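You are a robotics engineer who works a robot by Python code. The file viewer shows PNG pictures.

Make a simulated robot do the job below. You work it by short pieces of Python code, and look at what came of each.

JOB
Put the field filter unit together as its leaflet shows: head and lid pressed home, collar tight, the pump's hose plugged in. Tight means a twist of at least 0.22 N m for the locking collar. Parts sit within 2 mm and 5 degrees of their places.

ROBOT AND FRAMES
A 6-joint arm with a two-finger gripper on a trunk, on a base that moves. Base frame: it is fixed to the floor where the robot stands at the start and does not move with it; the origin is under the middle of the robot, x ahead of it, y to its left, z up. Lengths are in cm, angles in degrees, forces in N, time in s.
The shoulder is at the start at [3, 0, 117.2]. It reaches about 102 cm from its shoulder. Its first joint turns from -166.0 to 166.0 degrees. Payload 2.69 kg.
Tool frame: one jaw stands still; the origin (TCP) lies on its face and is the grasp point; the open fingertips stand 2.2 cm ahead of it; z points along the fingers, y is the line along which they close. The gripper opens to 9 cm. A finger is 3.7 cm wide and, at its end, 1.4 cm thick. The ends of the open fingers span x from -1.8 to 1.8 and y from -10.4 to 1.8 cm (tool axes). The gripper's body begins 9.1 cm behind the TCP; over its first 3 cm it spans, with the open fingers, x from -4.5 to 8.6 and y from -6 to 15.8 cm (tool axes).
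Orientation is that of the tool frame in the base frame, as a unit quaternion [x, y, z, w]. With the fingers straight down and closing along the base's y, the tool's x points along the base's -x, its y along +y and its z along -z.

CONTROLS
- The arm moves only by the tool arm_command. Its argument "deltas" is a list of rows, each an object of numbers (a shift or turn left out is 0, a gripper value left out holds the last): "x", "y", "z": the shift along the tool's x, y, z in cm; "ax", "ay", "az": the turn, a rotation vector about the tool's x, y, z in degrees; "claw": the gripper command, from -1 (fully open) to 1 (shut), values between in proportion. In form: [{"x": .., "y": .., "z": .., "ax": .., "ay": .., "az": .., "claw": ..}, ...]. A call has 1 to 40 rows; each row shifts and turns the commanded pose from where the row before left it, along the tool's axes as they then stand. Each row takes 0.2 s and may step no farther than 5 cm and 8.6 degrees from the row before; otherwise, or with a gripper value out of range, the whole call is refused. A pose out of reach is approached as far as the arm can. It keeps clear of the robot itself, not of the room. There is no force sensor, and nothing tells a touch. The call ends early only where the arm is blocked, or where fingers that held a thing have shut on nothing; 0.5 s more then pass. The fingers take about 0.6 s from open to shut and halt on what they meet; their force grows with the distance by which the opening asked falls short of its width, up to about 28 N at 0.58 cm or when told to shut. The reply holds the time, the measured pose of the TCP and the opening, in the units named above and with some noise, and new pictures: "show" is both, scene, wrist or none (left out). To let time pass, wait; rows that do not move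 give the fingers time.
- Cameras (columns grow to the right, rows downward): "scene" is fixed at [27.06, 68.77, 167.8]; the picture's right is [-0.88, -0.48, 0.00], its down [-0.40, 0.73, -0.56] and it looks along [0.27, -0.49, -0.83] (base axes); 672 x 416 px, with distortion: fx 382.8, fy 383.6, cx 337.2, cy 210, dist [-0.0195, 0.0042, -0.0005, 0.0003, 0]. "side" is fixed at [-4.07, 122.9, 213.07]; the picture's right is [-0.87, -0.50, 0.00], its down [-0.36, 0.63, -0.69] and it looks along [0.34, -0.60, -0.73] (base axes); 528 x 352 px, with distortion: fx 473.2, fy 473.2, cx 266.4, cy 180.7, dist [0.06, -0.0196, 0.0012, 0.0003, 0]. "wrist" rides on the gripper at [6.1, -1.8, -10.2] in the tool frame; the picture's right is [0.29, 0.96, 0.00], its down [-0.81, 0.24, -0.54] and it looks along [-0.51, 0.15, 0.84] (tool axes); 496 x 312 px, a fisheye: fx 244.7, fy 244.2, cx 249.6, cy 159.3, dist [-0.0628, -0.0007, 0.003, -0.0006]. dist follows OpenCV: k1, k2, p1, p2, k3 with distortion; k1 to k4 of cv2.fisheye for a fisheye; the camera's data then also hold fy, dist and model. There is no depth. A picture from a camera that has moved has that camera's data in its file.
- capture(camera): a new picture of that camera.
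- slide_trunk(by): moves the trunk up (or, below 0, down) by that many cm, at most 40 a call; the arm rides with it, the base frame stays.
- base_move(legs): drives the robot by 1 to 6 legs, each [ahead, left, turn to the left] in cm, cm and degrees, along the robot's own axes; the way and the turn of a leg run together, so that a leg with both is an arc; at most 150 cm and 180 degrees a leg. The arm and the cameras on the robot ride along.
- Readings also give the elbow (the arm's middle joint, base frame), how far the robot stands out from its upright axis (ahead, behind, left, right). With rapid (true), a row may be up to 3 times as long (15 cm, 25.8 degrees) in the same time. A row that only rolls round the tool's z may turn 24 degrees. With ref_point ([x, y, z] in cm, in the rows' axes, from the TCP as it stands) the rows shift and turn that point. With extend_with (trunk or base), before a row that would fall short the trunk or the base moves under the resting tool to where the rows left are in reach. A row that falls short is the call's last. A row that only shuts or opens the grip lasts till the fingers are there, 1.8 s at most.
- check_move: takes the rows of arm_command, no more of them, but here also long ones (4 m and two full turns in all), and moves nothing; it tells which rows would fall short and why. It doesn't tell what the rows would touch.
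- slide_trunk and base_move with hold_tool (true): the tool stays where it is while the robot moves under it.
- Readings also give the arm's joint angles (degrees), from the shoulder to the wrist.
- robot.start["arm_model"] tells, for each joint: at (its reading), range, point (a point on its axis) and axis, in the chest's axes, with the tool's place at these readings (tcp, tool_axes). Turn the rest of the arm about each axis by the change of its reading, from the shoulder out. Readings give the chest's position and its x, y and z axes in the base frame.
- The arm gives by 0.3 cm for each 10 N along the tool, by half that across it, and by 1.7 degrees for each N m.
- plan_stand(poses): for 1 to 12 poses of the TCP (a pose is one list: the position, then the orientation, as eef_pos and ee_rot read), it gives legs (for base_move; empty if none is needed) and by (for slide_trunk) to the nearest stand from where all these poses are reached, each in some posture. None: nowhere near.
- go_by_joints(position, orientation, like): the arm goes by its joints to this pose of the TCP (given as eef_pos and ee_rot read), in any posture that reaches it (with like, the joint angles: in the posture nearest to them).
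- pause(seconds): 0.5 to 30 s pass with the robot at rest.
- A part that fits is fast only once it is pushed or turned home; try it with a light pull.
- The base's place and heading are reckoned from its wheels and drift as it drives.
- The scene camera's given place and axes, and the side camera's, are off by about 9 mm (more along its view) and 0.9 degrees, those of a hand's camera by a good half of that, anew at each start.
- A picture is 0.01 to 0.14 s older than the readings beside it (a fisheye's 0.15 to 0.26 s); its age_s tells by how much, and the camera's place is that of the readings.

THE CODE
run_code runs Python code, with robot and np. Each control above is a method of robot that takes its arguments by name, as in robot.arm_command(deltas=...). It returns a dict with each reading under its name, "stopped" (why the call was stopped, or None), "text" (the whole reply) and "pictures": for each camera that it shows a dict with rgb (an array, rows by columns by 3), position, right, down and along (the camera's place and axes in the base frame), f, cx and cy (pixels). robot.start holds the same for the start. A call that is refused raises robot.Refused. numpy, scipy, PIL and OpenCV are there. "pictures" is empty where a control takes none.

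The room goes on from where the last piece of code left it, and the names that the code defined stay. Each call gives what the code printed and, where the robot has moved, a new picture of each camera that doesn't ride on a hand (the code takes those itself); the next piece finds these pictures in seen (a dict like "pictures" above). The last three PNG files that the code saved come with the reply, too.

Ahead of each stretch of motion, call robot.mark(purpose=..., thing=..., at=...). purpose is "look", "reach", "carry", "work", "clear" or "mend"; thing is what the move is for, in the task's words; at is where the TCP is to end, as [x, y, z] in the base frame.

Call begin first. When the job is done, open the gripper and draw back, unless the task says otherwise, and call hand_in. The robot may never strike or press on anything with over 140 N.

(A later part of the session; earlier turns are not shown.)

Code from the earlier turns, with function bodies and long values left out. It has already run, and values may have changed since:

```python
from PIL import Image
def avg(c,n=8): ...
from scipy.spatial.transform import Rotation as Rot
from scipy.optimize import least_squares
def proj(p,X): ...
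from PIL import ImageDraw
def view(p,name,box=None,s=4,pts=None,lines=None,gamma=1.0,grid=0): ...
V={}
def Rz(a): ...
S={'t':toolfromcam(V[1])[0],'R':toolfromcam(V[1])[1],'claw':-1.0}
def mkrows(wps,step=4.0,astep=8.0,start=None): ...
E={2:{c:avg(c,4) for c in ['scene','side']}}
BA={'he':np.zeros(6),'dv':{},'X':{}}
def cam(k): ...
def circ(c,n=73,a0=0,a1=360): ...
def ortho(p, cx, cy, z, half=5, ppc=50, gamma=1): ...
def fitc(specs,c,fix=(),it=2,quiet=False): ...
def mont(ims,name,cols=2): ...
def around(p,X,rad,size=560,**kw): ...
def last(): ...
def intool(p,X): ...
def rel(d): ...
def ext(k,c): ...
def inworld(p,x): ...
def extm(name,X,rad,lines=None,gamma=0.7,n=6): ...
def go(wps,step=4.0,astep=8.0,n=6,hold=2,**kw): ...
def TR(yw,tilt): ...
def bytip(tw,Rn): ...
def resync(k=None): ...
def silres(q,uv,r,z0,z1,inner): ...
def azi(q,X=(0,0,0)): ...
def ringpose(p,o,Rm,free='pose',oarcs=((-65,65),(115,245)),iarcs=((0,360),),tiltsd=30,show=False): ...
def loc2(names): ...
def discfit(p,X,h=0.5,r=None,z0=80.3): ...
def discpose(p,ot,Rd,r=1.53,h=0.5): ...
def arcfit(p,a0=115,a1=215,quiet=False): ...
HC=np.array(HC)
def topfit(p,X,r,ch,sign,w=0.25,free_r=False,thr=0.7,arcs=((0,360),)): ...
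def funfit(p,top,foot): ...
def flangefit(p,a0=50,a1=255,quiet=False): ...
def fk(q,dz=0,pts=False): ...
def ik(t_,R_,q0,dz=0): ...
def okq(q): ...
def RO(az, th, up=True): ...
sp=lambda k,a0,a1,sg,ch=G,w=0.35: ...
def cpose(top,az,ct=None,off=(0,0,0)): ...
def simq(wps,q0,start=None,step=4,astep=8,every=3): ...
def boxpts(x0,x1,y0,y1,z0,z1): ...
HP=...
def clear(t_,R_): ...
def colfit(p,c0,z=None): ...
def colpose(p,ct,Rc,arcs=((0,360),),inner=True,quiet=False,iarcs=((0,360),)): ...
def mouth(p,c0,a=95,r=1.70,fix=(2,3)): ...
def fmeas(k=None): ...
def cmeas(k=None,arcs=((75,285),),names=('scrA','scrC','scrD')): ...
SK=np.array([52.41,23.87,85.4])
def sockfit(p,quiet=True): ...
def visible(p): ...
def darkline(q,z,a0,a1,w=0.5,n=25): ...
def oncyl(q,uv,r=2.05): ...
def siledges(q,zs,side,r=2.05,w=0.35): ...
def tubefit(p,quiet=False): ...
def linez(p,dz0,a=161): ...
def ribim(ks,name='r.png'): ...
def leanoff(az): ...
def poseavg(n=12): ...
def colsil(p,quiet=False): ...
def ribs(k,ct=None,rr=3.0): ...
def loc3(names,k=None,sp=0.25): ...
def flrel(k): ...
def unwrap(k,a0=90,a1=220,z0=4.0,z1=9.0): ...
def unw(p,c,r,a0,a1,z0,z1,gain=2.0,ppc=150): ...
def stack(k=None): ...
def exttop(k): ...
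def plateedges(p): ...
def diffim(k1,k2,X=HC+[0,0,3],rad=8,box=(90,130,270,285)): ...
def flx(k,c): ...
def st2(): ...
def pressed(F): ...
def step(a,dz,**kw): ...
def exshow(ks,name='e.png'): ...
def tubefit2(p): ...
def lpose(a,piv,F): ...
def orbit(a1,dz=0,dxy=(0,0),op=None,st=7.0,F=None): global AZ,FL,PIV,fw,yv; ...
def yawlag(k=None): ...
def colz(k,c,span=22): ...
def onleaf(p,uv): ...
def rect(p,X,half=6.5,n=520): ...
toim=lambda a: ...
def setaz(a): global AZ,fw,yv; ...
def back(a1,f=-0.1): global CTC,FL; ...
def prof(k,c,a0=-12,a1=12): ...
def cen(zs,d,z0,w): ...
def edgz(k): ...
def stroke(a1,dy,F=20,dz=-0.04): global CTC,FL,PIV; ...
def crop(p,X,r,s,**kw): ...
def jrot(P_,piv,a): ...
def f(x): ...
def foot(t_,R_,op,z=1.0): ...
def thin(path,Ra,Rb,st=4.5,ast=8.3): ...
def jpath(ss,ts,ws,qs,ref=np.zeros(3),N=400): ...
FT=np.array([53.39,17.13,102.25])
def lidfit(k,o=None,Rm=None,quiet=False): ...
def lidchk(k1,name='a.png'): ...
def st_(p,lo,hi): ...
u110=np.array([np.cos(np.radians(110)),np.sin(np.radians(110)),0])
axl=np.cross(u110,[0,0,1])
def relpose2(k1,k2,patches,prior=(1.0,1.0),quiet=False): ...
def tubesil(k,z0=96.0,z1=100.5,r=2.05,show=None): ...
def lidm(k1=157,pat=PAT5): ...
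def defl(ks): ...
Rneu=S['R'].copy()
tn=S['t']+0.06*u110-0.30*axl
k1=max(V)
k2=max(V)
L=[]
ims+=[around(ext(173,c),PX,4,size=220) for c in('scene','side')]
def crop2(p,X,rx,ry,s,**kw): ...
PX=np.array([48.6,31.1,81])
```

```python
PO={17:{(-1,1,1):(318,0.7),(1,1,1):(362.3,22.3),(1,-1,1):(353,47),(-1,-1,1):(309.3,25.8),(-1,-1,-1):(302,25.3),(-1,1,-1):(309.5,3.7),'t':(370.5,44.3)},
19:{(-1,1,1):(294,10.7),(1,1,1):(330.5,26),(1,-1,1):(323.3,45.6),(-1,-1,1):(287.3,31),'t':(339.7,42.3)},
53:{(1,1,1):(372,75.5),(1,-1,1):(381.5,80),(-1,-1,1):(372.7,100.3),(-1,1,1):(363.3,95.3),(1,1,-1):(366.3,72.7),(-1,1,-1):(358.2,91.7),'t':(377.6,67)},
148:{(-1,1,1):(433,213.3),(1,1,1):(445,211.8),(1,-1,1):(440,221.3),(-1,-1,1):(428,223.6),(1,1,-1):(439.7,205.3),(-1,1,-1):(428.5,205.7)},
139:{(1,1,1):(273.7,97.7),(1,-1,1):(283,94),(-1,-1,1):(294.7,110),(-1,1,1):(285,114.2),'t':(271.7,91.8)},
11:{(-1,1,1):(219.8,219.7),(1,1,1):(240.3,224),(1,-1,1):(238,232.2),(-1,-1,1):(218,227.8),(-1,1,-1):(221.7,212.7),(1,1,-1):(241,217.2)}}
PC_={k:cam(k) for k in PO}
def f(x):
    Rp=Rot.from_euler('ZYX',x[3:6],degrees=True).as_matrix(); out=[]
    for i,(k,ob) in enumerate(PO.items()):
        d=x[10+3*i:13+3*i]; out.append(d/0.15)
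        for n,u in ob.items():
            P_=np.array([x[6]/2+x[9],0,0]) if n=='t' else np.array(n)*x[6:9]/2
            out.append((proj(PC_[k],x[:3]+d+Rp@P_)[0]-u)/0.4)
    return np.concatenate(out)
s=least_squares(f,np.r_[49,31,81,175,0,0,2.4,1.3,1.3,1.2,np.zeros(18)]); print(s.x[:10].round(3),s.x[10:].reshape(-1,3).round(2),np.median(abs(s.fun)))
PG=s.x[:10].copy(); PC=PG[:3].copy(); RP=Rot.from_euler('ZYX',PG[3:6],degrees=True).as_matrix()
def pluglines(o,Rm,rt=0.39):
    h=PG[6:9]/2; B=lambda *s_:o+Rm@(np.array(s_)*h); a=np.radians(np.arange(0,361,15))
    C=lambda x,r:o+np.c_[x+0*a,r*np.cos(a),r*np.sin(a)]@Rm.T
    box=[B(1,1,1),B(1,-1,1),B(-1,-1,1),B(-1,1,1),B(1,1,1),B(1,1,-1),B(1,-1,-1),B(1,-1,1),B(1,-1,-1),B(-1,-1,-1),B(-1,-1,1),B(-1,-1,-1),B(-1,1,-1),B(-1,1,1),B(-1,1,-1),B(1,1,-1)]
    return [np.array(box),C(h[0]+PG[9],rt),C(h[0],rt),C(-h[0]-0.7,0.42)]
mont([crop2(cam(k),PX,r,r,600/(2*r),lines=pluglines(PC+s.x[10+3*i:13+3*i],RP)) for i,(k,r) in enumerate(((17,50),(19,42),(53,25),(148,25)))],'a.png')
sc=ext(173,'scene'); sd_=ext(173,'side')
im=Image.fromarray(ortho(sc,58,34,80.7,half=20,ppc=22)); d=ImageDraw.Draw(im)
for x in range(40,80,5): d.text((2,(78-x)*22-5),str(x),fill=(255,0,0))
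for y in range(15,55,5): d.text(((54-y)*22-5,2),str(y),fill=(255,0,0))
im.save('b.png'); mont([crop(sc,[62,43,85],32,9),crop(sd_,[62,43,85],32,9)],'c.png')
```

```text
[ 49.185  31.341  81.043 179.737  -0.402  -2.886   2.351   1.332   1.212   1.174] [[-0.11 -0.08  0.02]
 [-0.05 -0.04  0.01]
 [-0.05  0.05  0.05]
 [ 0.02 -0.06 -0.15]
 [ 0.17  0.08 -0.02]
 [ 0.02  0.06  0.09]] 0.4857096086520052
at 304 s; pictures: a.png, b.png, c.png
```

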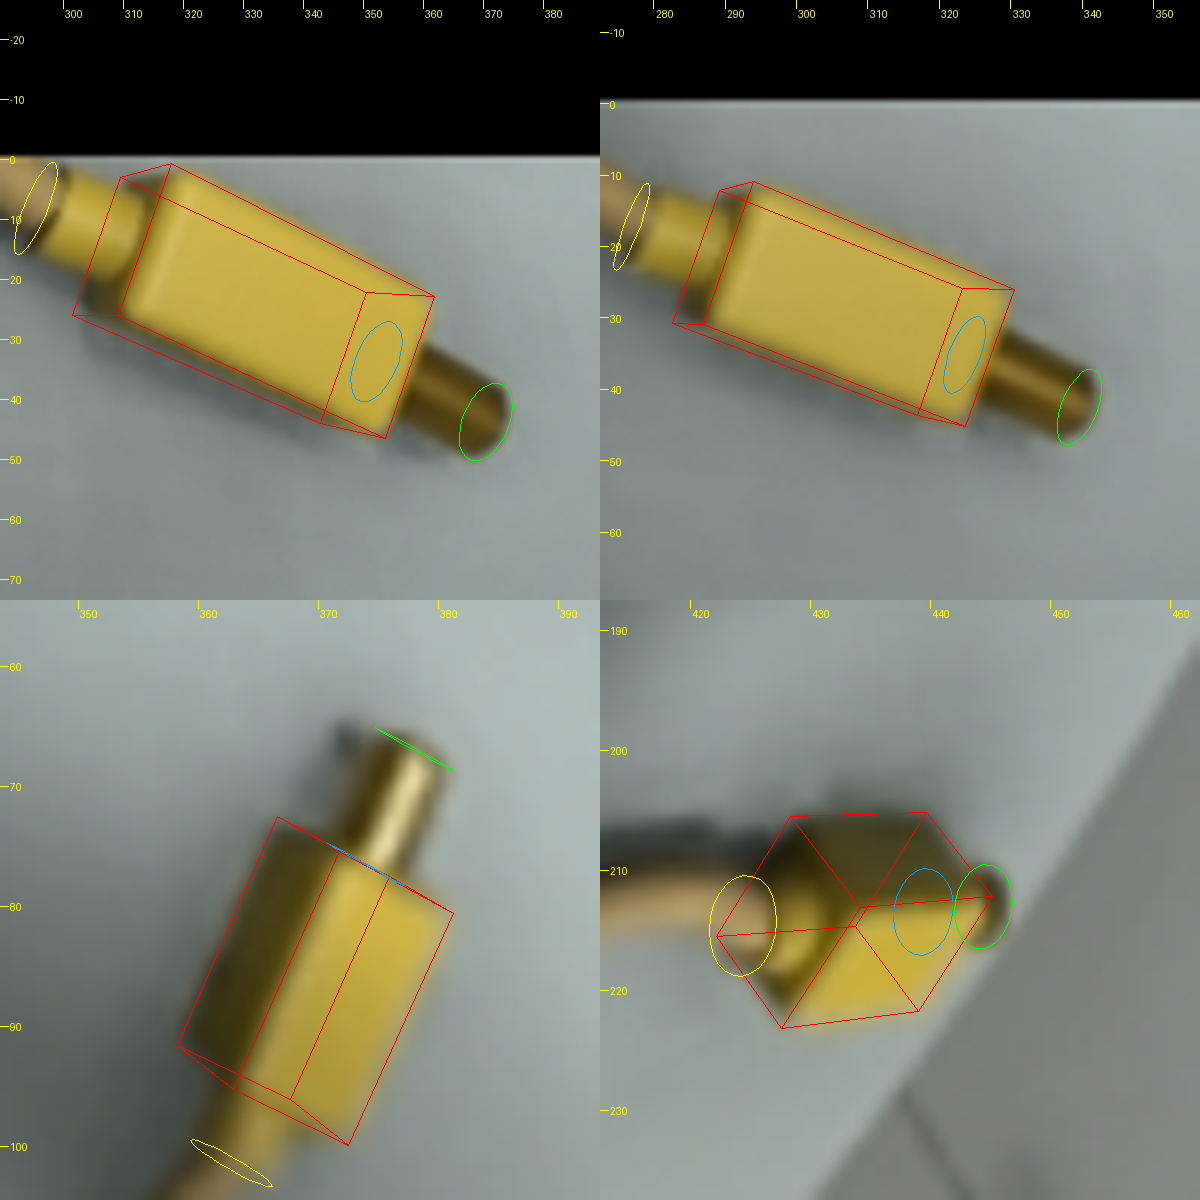

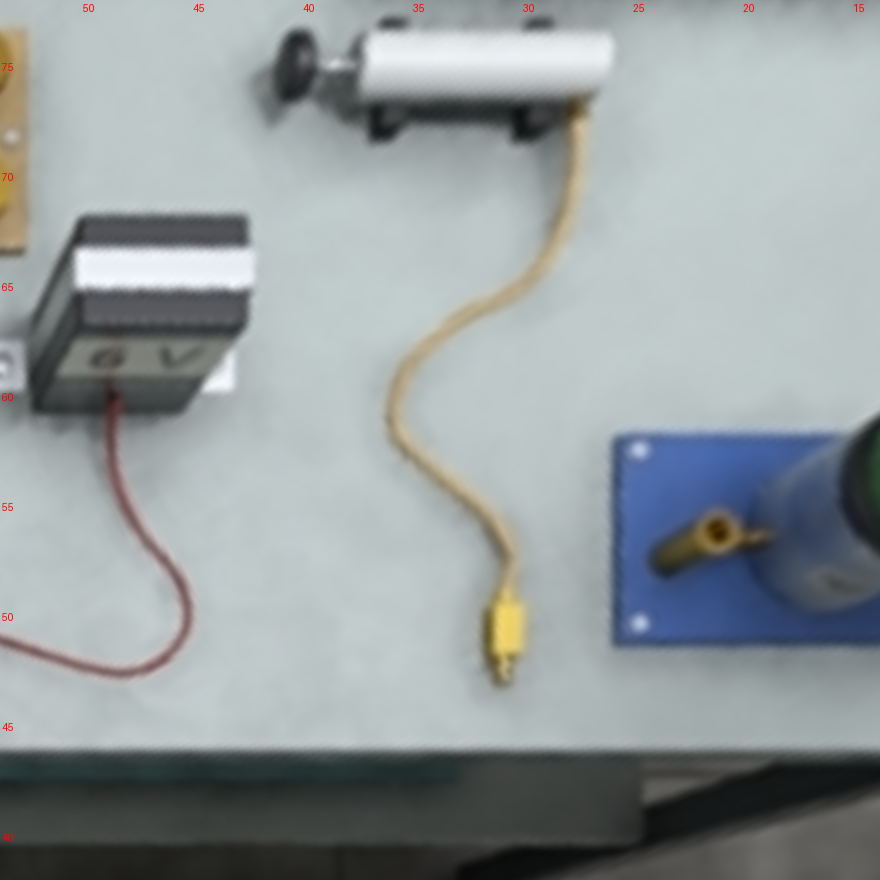

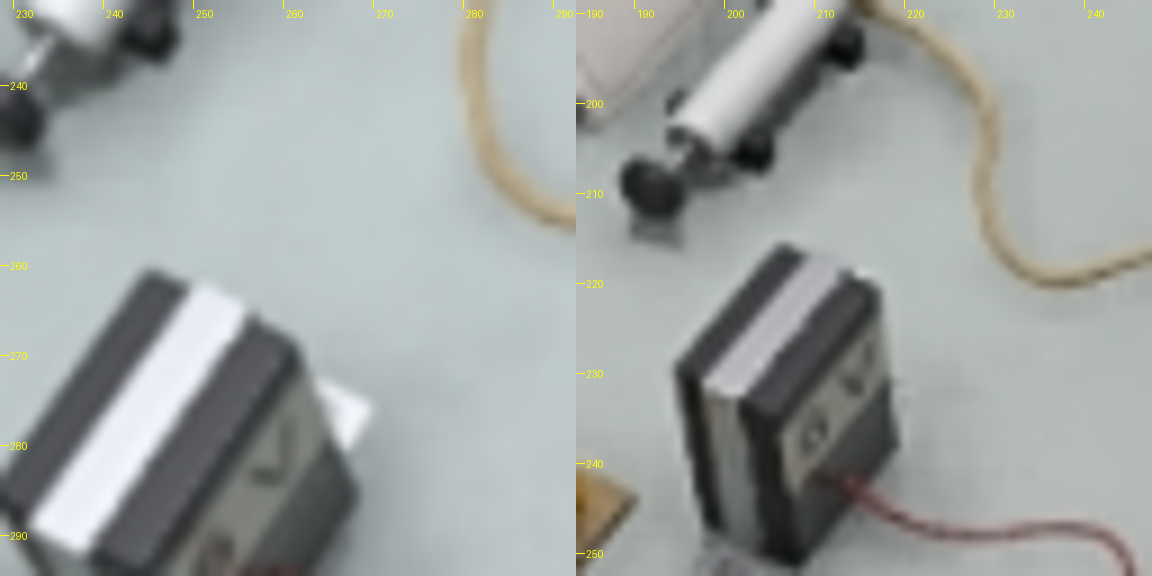

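```python
for y0,y1 in ((-9,-6),(-6,0),(0,3),(3,6),(6,9),(9,12),(12,16)):
    m=(HP[:,1]>y0)&(HP[:,1]<=y1); print(y0,y1,HP[m].min(0),HP[m].max(0))
def toolbox(p,x0,x1,y0,y1,z0,z1):
    B=lambda a,b,c:inworld(p,[(x0,x1)[a],(y0,y1)[b],(z0,z1)[c]])
    return np.array([B(*s_) for s_ in ((0,0,0),(1,0,0),(1,1,0),(0,1,0),(0,0,0),(0,0,1),(1,0,1),(1,0,0),(1,0,1),(1,1,1),(1,1,0),(1,1,1),(0,1,1),(0,1,0),(0,1,1),(0,0,1))])
ims=[]
for k,c in ((173,'scene'),(147,'scene'),(143,'scene'),(134,'scene'),(132,'scene'),(28,'scene'),(147,'side'),(134,'side'),(136,'scene')):
    p=cam(k); ims.append(around(ext(k,c),inworld(p,[0,4,-10]),17,size=430,gamma=0.7,lines=[toolbox(p,-3.5,3.5,11,15.8,-15.5,-9.1),toolbox(p,4.3,8.6,-4,0.4,-12.5,-9.1)]))
mont(ims,'a.png',cols=3)
```

```text
-9 -6 [ -4.5  -8.5 -17. ] [ 4.5 -6.   1.6]
-6 0 [ -5.5  -5.5 -29. ] [9.  0.  2.2]
0 3 [ -5.5    0.25 -29.  ] [9.    2.962 2.2  ]
3 6 [ -5.5   3.2 -29. ] [ 5.5  5.5 -3. ]
6 9 [ -4.5     6.111 -17.   ] [ 4.5    8.533 -9.1  ]
9 12 [ -4.5     9.341 -17.   ] [ 4.5   11.763 -9.1  ]
12 16 [ -4.5   12.57 -17.  ] [ 4.5 15.8 -9.1]
at 304 s; pictures: a.png
```

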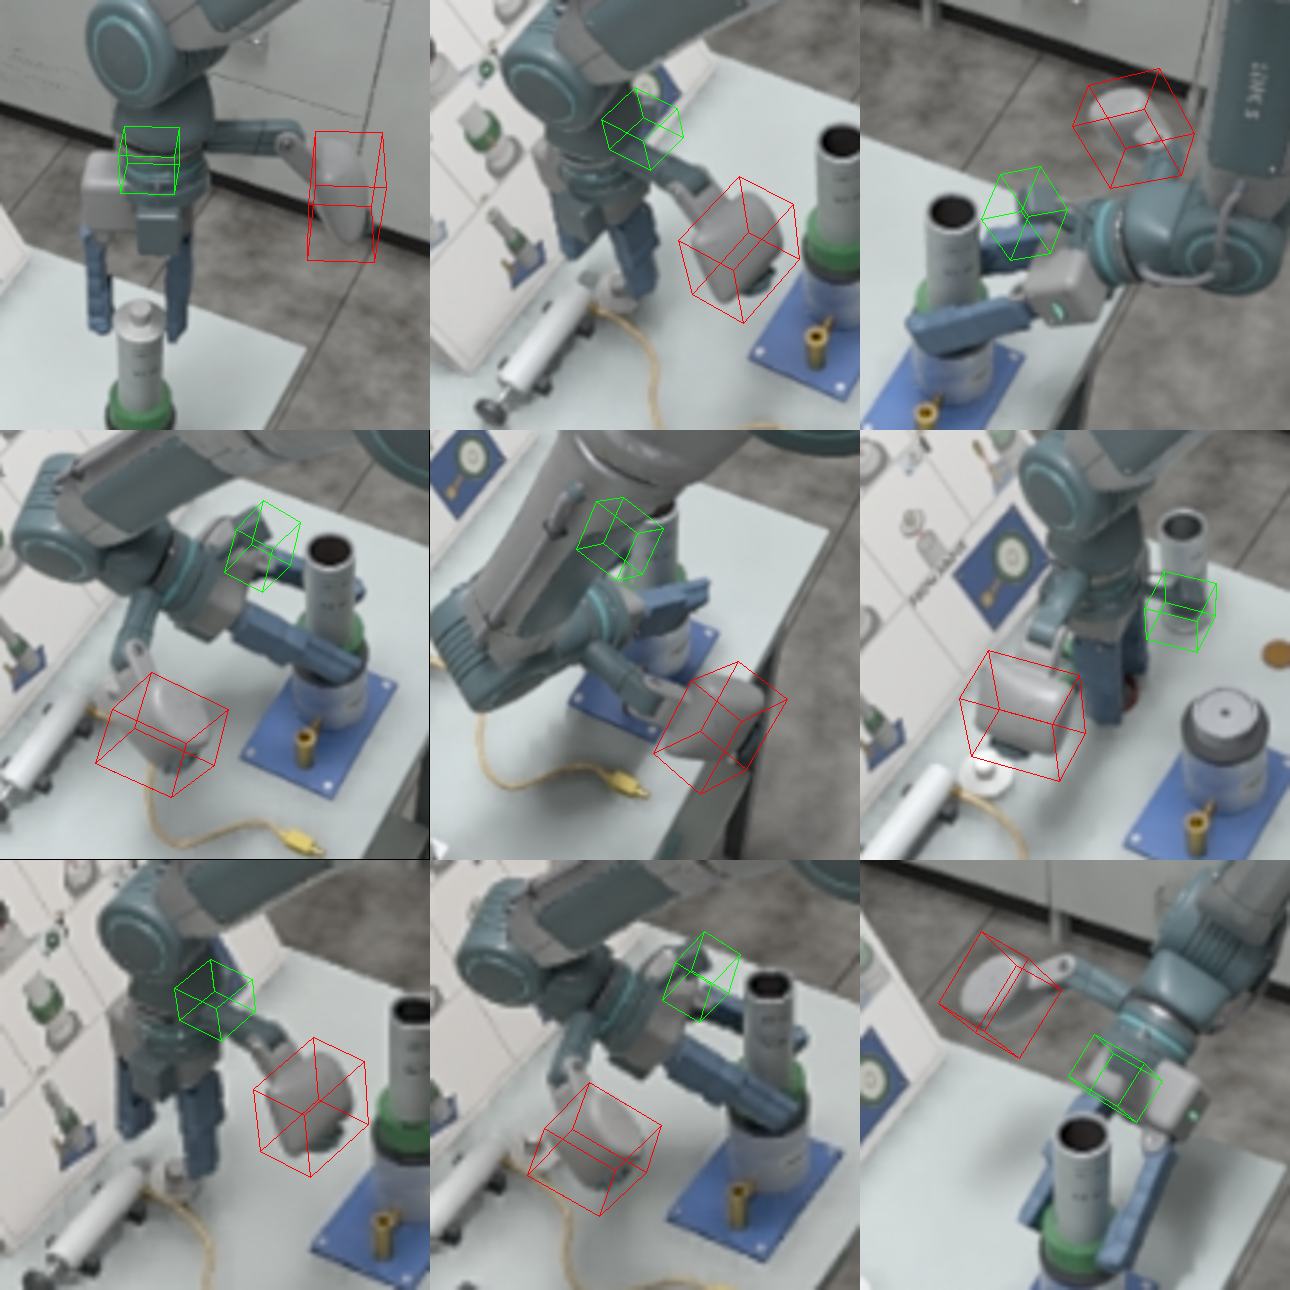

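```python
HP2=np.vstack([boxpts(-3.5,3.5,10.5,15.8,-15.5,-9.1),boxpts(-1.5,1.5,3,11,-17,-13),boxpts(4,8.6,-4.2,0.6,-13,-9.1),boxpts(-4.5,4.5,-6,3.5,-17,-9.1),boxpts(-5.5,5.5,-5.5,5.5,-23,-13),boxpts(-1.85,1.85,0,1.8,-3,2.0),boxpts(-1.85,1.85,0,3.0,-9,-3)])
def clear2(t_,R_,op=2.4):
    mf=np.array([[x,(-4.7*(1-u)+(-op-0.7)*u)+dy,-8.5+u*9.8] for x in(-1.85,0,1.85) for u in np.linspace(0,1,12) for dy in(-1.2,0.7)])
    Wd=t_+np.vstack([HP2,mf])@R_.T; rr=np.hypot(Wd[:,0]-HC[0],Wd[:,1]-HC[1]); cy=lambda r,z,rr=rr:np.hypot(np.clip(rr-r,0,None),np.clip(Wd[:,2]-z,0,None)).min()
    lidd=np.hypot(np.clip(rr-2.35,0,None),np.clip(abs(Wd[:,2]-102.45)-0.2,0,None)).min()
    return np.round([min(cy(2.05,102.6),cy(0.9,104.5),cy(3.0,92),cy(3.5,89.2),lidd),cy(0.9,85.4,np.hypot(Wd[:,0]-SK[0],Wd[:,1]-SK[1])),Wd[:,2].min()-80.3],1)
PHI=16; YW=164; RPk=TR(YW,PHI); xh=RPk[:,0].copy(); nh=np.cross([0,0,-1],xh)
PCw=np.array([49.18,31.34,80.98])
tipw=PCw+0.75*xh+(1.2+1.35*np.tan(np.radians(PHI)))*nh; tipw[2]=80.3+0.45
tp_=tipw-RPk@[0,0.05,1.93]; print('pick TCP',tp_,clear2(tp_,RPk))
q0=np.array(V[173]['r']['joint angles'])
ta=rel([0,0,-0.17]); tb=ta-0.35*axl+[0,0,0.15]
wps=[(ta,None,None),(ta,None,5.6),(tb,None,None),(tb+1.5*u110+[0,0,2.4],None,None),(tb+6*u110+[0,0,3.0],Rz(8)@S['R'],None),(np.array([48.8,28.5,101.5]),TR(145,11),2.5),(tp_+[-0.3,0,12],TR(160,15),None),(tp_+[0,0,3.2],RPk,None)]
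def simq2(wps,q0,start=None,step=4.5,astep=8.3,op=2.4):
    t_,R_=start or (S['t'],S['R']); rows,_,_=mkrows(wps,step,astep,(t_,R_)); q=np.array(q0,float)
    for i,w in enumerate(rows):
        t_=t_+R_@[w.get(k,0) for k in 'xyz']; R_=R_@Rot.from_rotvec([w.get(k,0) for k in('ax','ay','az')],degrees=True).as_matrix()
        if 'claw' in w: op=(1-w['claw'])*4.5
        q,e=ik(t_,R_,q); print(i,t_.round(1),q.round(0),okq(q),'op %.1f'%op,'clear tower,socket,table',clear2(t_,R_,op))
    return q,t_,R_
qp,_,_=simq2(wps,q0,op=4.5)
RIn=RO(180-PHI,90); PT=np.array([-0.75,-0.75,1.0]); tin=SK+[0,0,1.18]-RIn@PT; print('insert TCP',tin)
from scipy.spatial.transform import Slerp
sl=Slerp([0,1],Rot.from_matrix([RPk,RIn]))
wp2=[(tp_+[0,0,2.5],RPk,None),(tp_+[-0.5,0,6],sl(0.25).as_matrix(),None),(np.array([50,27.5,90.5]),sl(0.7).as_matrix(),None),(tin+[0,0,2.6],RIn,None),(tin,RIn,None)]
qi,_,_=simq2(wp2,qp,(tp_,RPk),op=1.3)
```

```text
pick TCP [49.623 30.165 82.591] [ 1.5  3.  -0.1]
0 [ 51.6  16.1 103.2] [   9.   29.    0.  107.    6.   51. -123.] True op 4.5 clear tower,socket,table [ 0.  16.8 20.6]
1 [ 51.6  16.1 103.2] [   9.   29.    0.  107.    6.   51. -123.] True op 5.6 clear tower,socket,table [ 0.1 16.8 20.6]
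2 [ 51.2  16.  103.3] [   9.   28.    0.  108.    6.   51. -123.] True op 5.6 clear tower,socket,table [ 0.2 17.1 20.8]
3 [ 50.7  17.4 105.7] [   8.   25.    0.  108.    6.   54. -122.] True op 5.6 clear tower,socket,table [ 0.9 19.1 23.2]
4 [ 50.   19.5 106. ] [   5.   24.    0.  110.    6.   53. -123.] True op 5.6 clear tower,socket,table [ 1.4 19.1 23.5]
5 [ 49.2  21.7 106.3] [   3.   23.    0.  111.    6.   53. -124.] True op 5.6 clear tower,socket,table [ 2.8 19.  23.8]
6 [ 49.1  23.4 105.1] [  -1.   24.    0.  111.    2.   52. -125.] True op 2.5 clear tower,socket,table [ 3.6 17.7 22.7]
7 [ 49.   25.1 103.9] [  -5.   25.    0.  112.   -2.   51. -125.] True op 2.5 clear tower,socket,table [ 4.8 16.5 21.5]
8 [ 48.9  26.8 102.7] [  -8.   27.    0.  112.   -6.   49. -126.] True op 2.5 clear tower,socket,table [ 6.  15.4 20.4]
9 [ 48.8  28.5 101.5] [ -12.   28.    0.  112.  -10.   48. -126.] True op 2.5 clear tower,socket,table [ 7.4 14.5 19.1]
10 [49.1 29.3 98. ] [ -14.   32.    0.  112.  -14.   45. -128.] True op 2.5 clear tower,socket,table [ 7.  11.3 15.5]
11 [49.3 30.2 94.6] [ -16.   37.    0.  111.  -18.   42. -129.] True op 2.5 clear tower,socket,table [ 4.5  8.4 11.9]
12 [49.5 30.2 90.2] [ -17.   42.    0.  111.  -21.   38. -128.] True op 2.5 clear tower,socket,table [1.9 4.6 7.5]
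13 [49.6 30.2 85.8] [ -17.   48.    0.  110.  -24.   34. -125.] True op 2.5 clear tower,socket,table [1.4 3.  3. ]
insert TCP [51.242 23.425 87.33 ]
0 [49.6 30.2 85.1] [ -17.   48.    0.  110.  -25.   33. -125.] True op 1.3 clear tower,socket,table [1.4 3.  2.7]
1 [49.5 30.2 86.3] [ -18.   45.    0.  115.  -39.   27. -110.] True op 1.3 clear tower,socket,table [3.3 3.  3.7]
2 [49.3 30.2 87.4] [-20.  42.   0. 121. -59.  23. -87.] True op 1.3 clear tower,socket,table [4.9 3.2 4.7]
3 [49.1 30.2 88.6] [-22.  41.   0. 126. -83.  24. -61.] True op 1.3 clear tower,socket,table [6.3 3.9 5.7]
4 [49.3 29.6 89. ] [ -23.   41.    0.  130. -107.   29.  -36.] True op 1.3 clear tower,socket,table [6.6 4.  6. ]
5 [49.5 29.1 89.4] [ -24.   42.    0.  134. -121.   38.  -19.] True op 1.3 clear tower,socket,table [6.1 4.  6.4]
6 [49.6 28.6 89.7] [ -25.   45.    0.  137. -130.   49.   -9.] True op 1.3 clear tower,socket,table [5.6 3.7 6.7]
7 [49.8 28.  90.1] [ -26.   48.    0.  139. -134.   60.   -1.] True op 1.3 clear tower,socket,table [5.2 3.4 7.2]
8 [50.  27.5 90.5] [ -26.   53.    0.  140. -137.   72.    5.] True op 1.3 clear tower,socket,table [4.9 3.2 7.7]
9 [50.3 26.5 90.4] [ -25.   58.    0.  140. -139.   83.    9.] True op 1.3 clear tower,socket,table [3.8 2.7 7.6]
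10 [50.6 25.5 90.2] [ -23.   63.    0.  138. -140.   93.   12.] True op 1.3 clear tower,socket,table [2.8 2.6 7.4]
11 [50.9 24.4 90.1] [ -21.   68.    0.  136. -141.  103.   14.] True op 1.3 clear tower,socket,table [1.7 2.6 5.7]
12 [51.2 23.4 89.9] [ -18.   73.    0.  133. -143.  112.   16.] True op 1.3 clear tower,socket,table [0.6 2.7 4.1]
13 [51.2 23.4 87.3] [ -18.   77.    0.  130. -143.  112.   16.] True op 1.3 clear tower,socket,table [0.6 0.1 1.5]
at 304 s; pictures: none, as the robot has not moved
```

```python
rows,_,_=mkrows(wps+wp2[1:],4.5,8.3); print(robot.check_move(deltas=rows)['text'])
wps[-2]=(tp_+[-0.5,0,12],TR(157,15),None); wps[-1]=(tp_+[0,0,3.2],RPk,None,3.0)
robot.mark(purpose='clear',thing='lid',at=[float(x) for x in wps[3][0]])
go([wps[0],wps[0]]+wps[1:4],step=4.5,astep=8.3,hold=0,n=2)
robot.mark(purpose='reach',thing="pump's hose plug",at=[float(x) for x in tp_])
go(wps[4:],step=4.5,astep=8.3,hold=1); k=max(V); p=last()
view(p,'w.png',s=2.5,gamma=0.8,lines=pluglines(PCw,RP)+[circ(np.r_[SK,0.9])],pts=[BA['X'][n] for n in('scrC','scrD')])
extm('e.png',np.array([52,24,91]),17)
```

```text
every row is in reach
V174 time 306.0 stopped=None op=5.63 cmd=[ 50.722  17.43  105.72 ] model=[ 50.719  17.519 105.825] cam-model=[0.013 0.06  0.154] read-model=[-0.129  0.131 -0.135] rot err=[-0.086 -0.378  0.31 ] J=[7.6, 24.4, 0.0, 109.2, 6.3, 53.0, -122.0] trunk=[-24.0, 30.0]
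   lean [0.0025, -0.0001, 1.0]
V175 time 308.7 stopped=None op=2.51 cmd=[49.623 30.165 85.791] model=[49.682 30.334 85.86 ] cam-model=[-0.071  0.085  0.216] read-model=[-0.092 -0.114 -0.11 ] rot err=[ 0.056 -0.263  0.287] J=[-17.1, 46.8, 0.0, 110.8, -25.1, 33.4, -124.8] trunk=[-24.0, 30.0]
   lean [0.0031, 0.0008, 1.0]
at 309 s; pictures: scene, side, w.png, e.png
```

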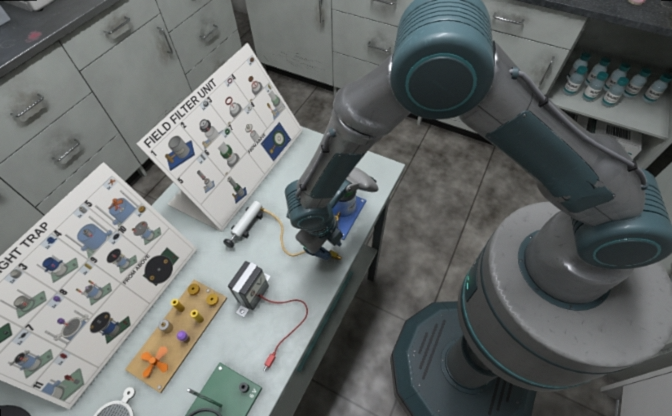

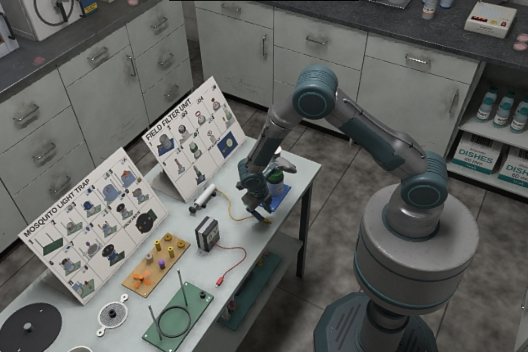

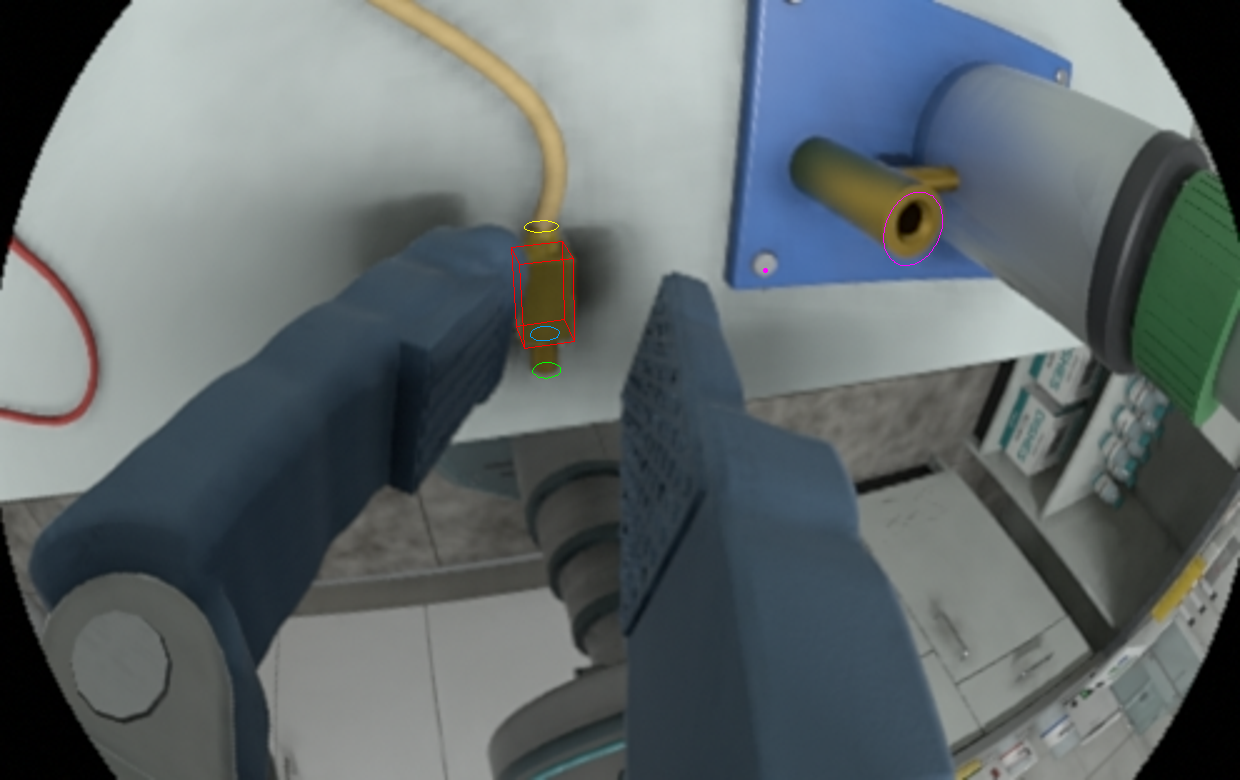

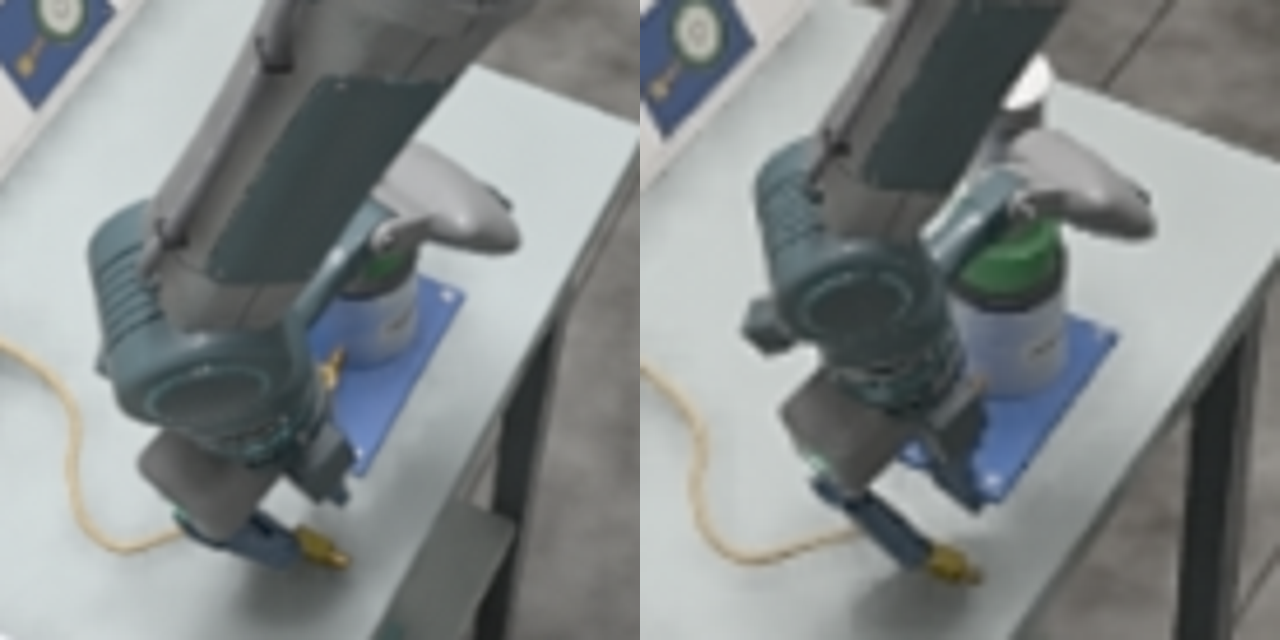

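```python
p=last()
c=fitc([(p,dict(sign=-1,w=0.3,n=40,ch=(1,0.5,-1.5),thr=2,a0=130,a1=310))],[SK[0]+0.12,SK[1]+0.05,SK[2],0.9],fix=(2,),it=3)
c2=fitc([(p,dict(sign=1,w=0.15,n=40,thr=2))],[c[0],c[1],SK[2]-0.2,0.42],it=3,fix=(2,))
mont([crop2(p,PCw,40,40,8,gamma=0.55),crop2(p,PCw,40,40,8,gamma=0.55,lines=pluglines(PCw,RP)),crop2(p,SK,22,22,14.5,gamma=0.7),crop2(p,SK,22,22,14.5,gamma=0.7,lines=[circ(c),circ(c2)])],'a.png')
mont([crop2(cam(132),SK,22,22,14.5,gamma=0.9),view(cam(174),None,box=(120,0,320,200),s=3.2,gamma=0.8)],'b.png')
```

```text
[52.59  23.932 85.4    0.896] n [40] med res 0.01
[52.569 23.879 85.2    0.393] n [38] med res 0.18
at 309 s; pictures: a.png, b.png
```

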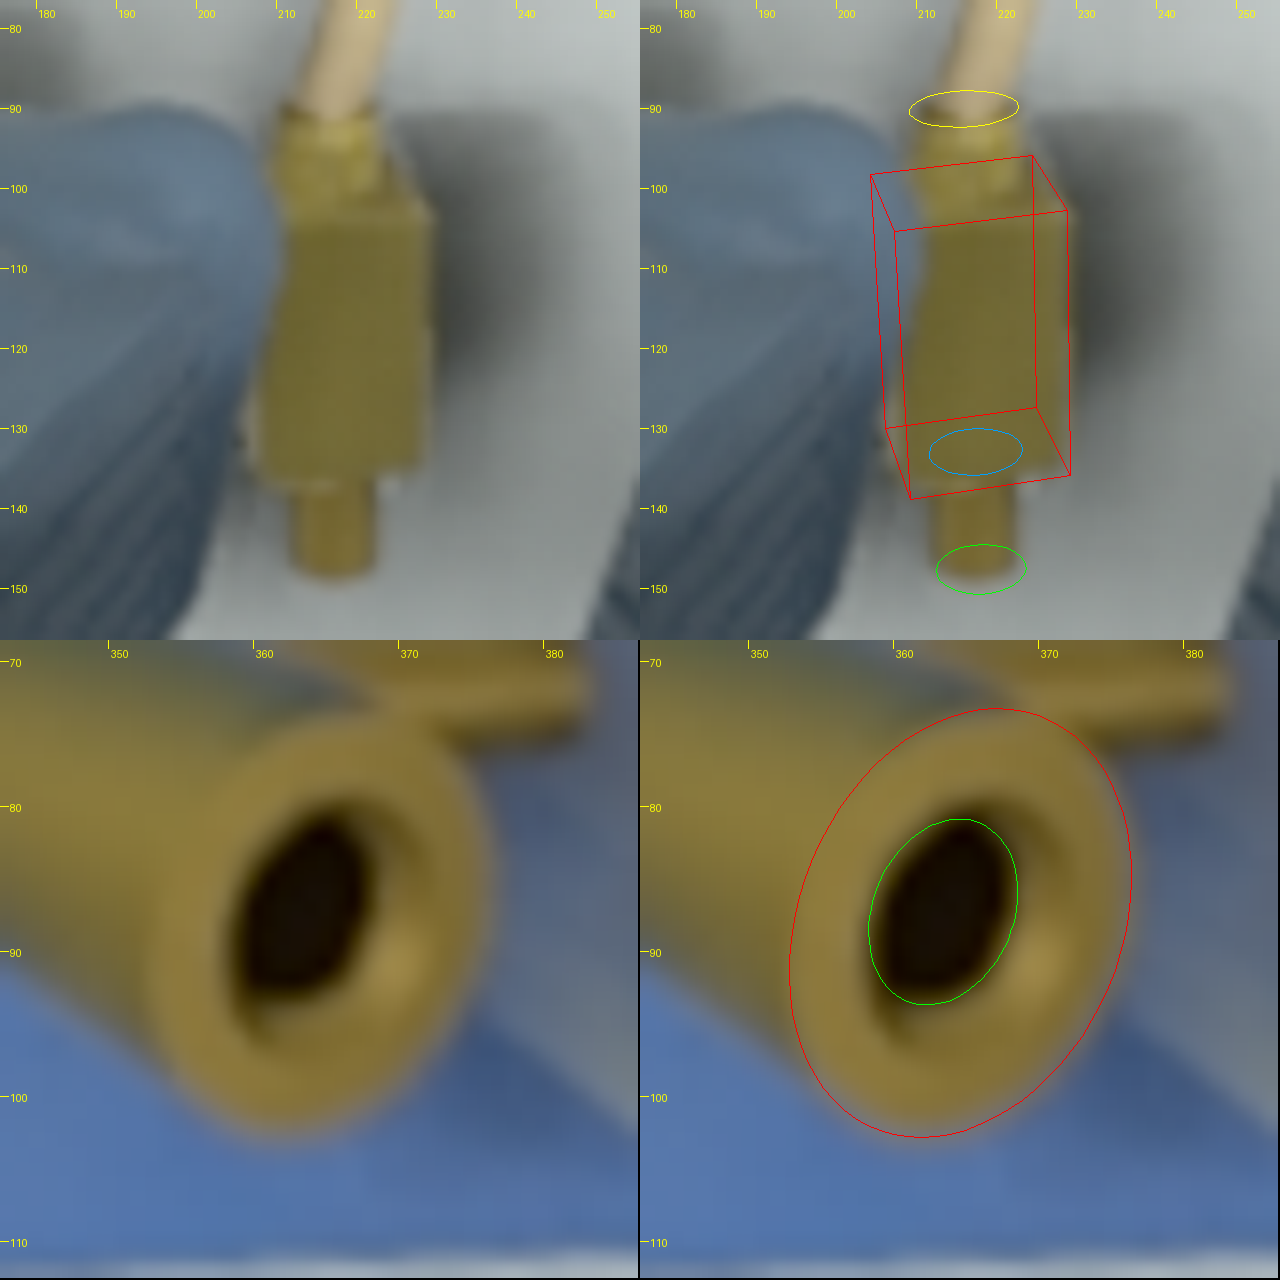

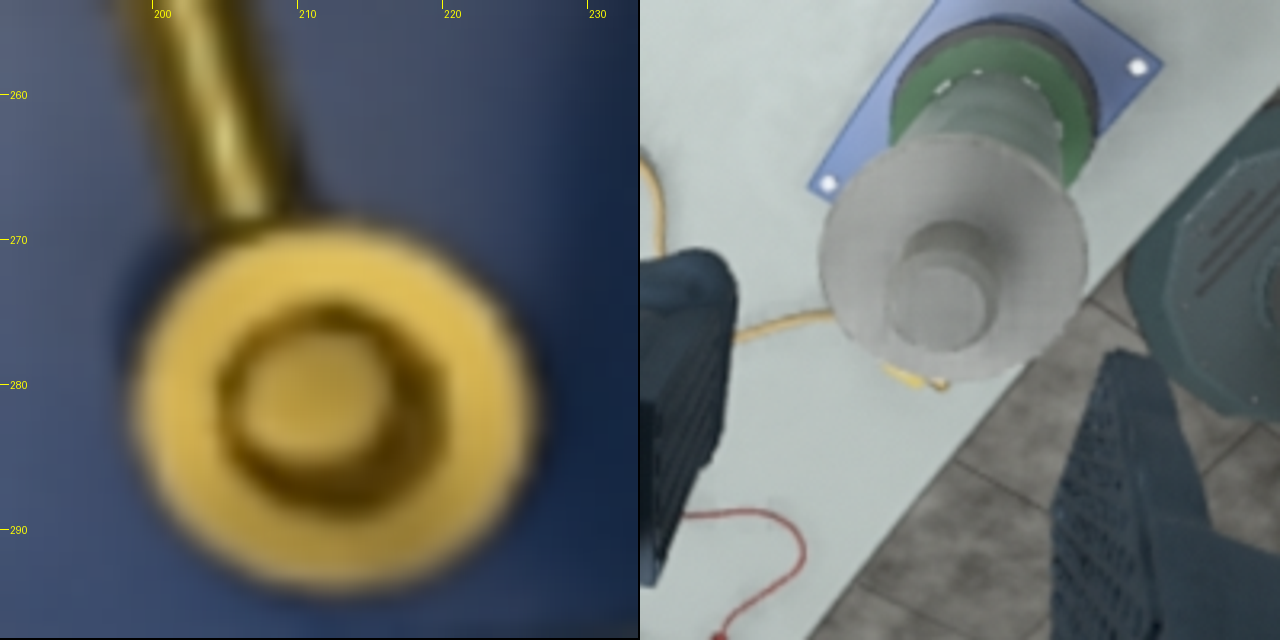

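```python
off=p['tt']-S['t']; tg=tp_+[0.06,0.05,0]-off*[1,1,0]; tg[2]-=0.05; print(off,tg)
robot.mark(purpose='reach',thing="pump's hose plug",at=[float(x) for x in tg])
go([(tg+[0,0,1.2],None,None),(tg,None,None,0.7)],hold=2); p=last(); k=max(V)
PCn=PCw+[0.06,0.05,0]; print(intool(p,PCn))
E[k]={c:avg(c,8) for c in ['scene','side']}
mont([view(p,None,(160,70,300,210),4.6,gamma=0.55,grid=10),view(p,None,(160,70,300,210),4.6,gamma=0.55,lines=pluglines(PCn,RP))]+[around(ext(k,c),PCn,5,size=640,gamma=0.6) for c in('scene','side')],'a.png')
```

```text
[0.044 0.186 0.112] [49.639 30.03  82.541]
V176 time 309.8 stopped=None op=2.51 cmd=[49.639 30.03  82.541] model=[49.714 30.196 82.6  ] cam-model=[-0.158  0.114  0.042] read-model=[-0.154 -0.056 -0.03 ] rot err=[ 0.021 -0.308  0.241] J=[-16.9, 50.9, 0.0, 109.8, -27.3, 30.5, -122.3] trunk=[-24.0, 30.0]
   lean [0.0033, 0.0008, 1.0]
[-0.752 -1.414  1.287]
at 310 s; pictures: scene, side, a.png
```

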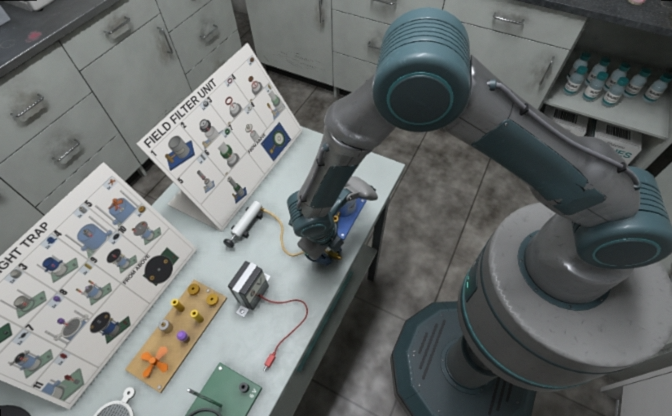

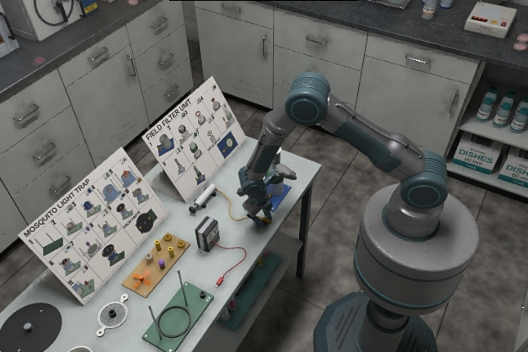

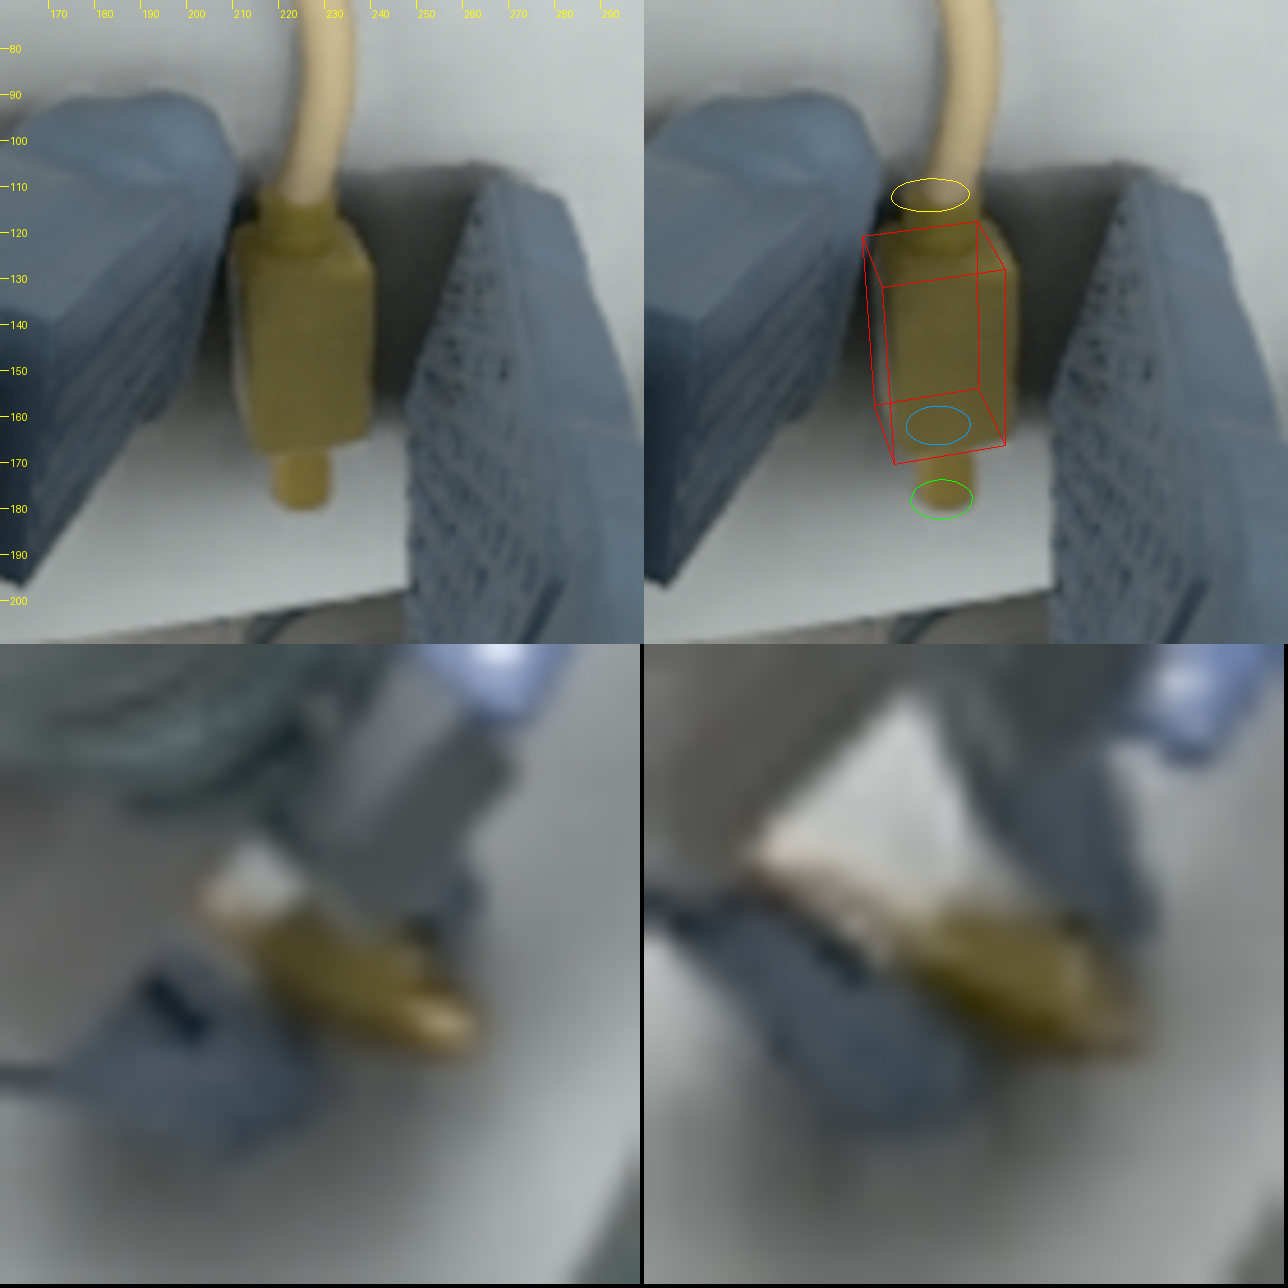

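```python
tg2=rel([0.05,0.05,-0.40])
robot.mark(purpose='reach',thing="pump's hose plug",at=[float(x) for x in tg2])
go([(rel([0.02,0.02,-0.05]),None,1.8),(rel([0.03,0.03,-0.15]),None,None),(rel([0.04,0.04,-0.28]),None,None),(tg2,None,None)],hold=1); p=last(); k=max(V)
E[k]={c:avg(c,8) for c in ['scene','side']}
mont([view(p,None,(160,70,300,210),4.6,gamma=0.55,grid=10),view(p,None,(160,70,300,210),4.6,gamma=0.55,lines=pluglines(PCn,RP))]+[around(ext(k,c),PCn,5,size=640,gamma=0.6) for c in('scene','side')],'a.png')
```

```text
V177 time 311.2 stopped=None op=1.79 cmd=[49.689 30.08  82.141] model=[49.739 30.245 82.215] cam-model=[-0.005  0.083  0.025] read-model=[-0.079 -0.065 -0.025] rot err=[ 0.05  -0.312  0.608] J=[-16.9, 51.5, 0.0, 109.3, -27.4, 30.4, -122.6] trunk=[-24.0, 30.0]
   lean [0.003, 0.0008, 1.0]
at 311 s; pictures: scene, side, a.png
```

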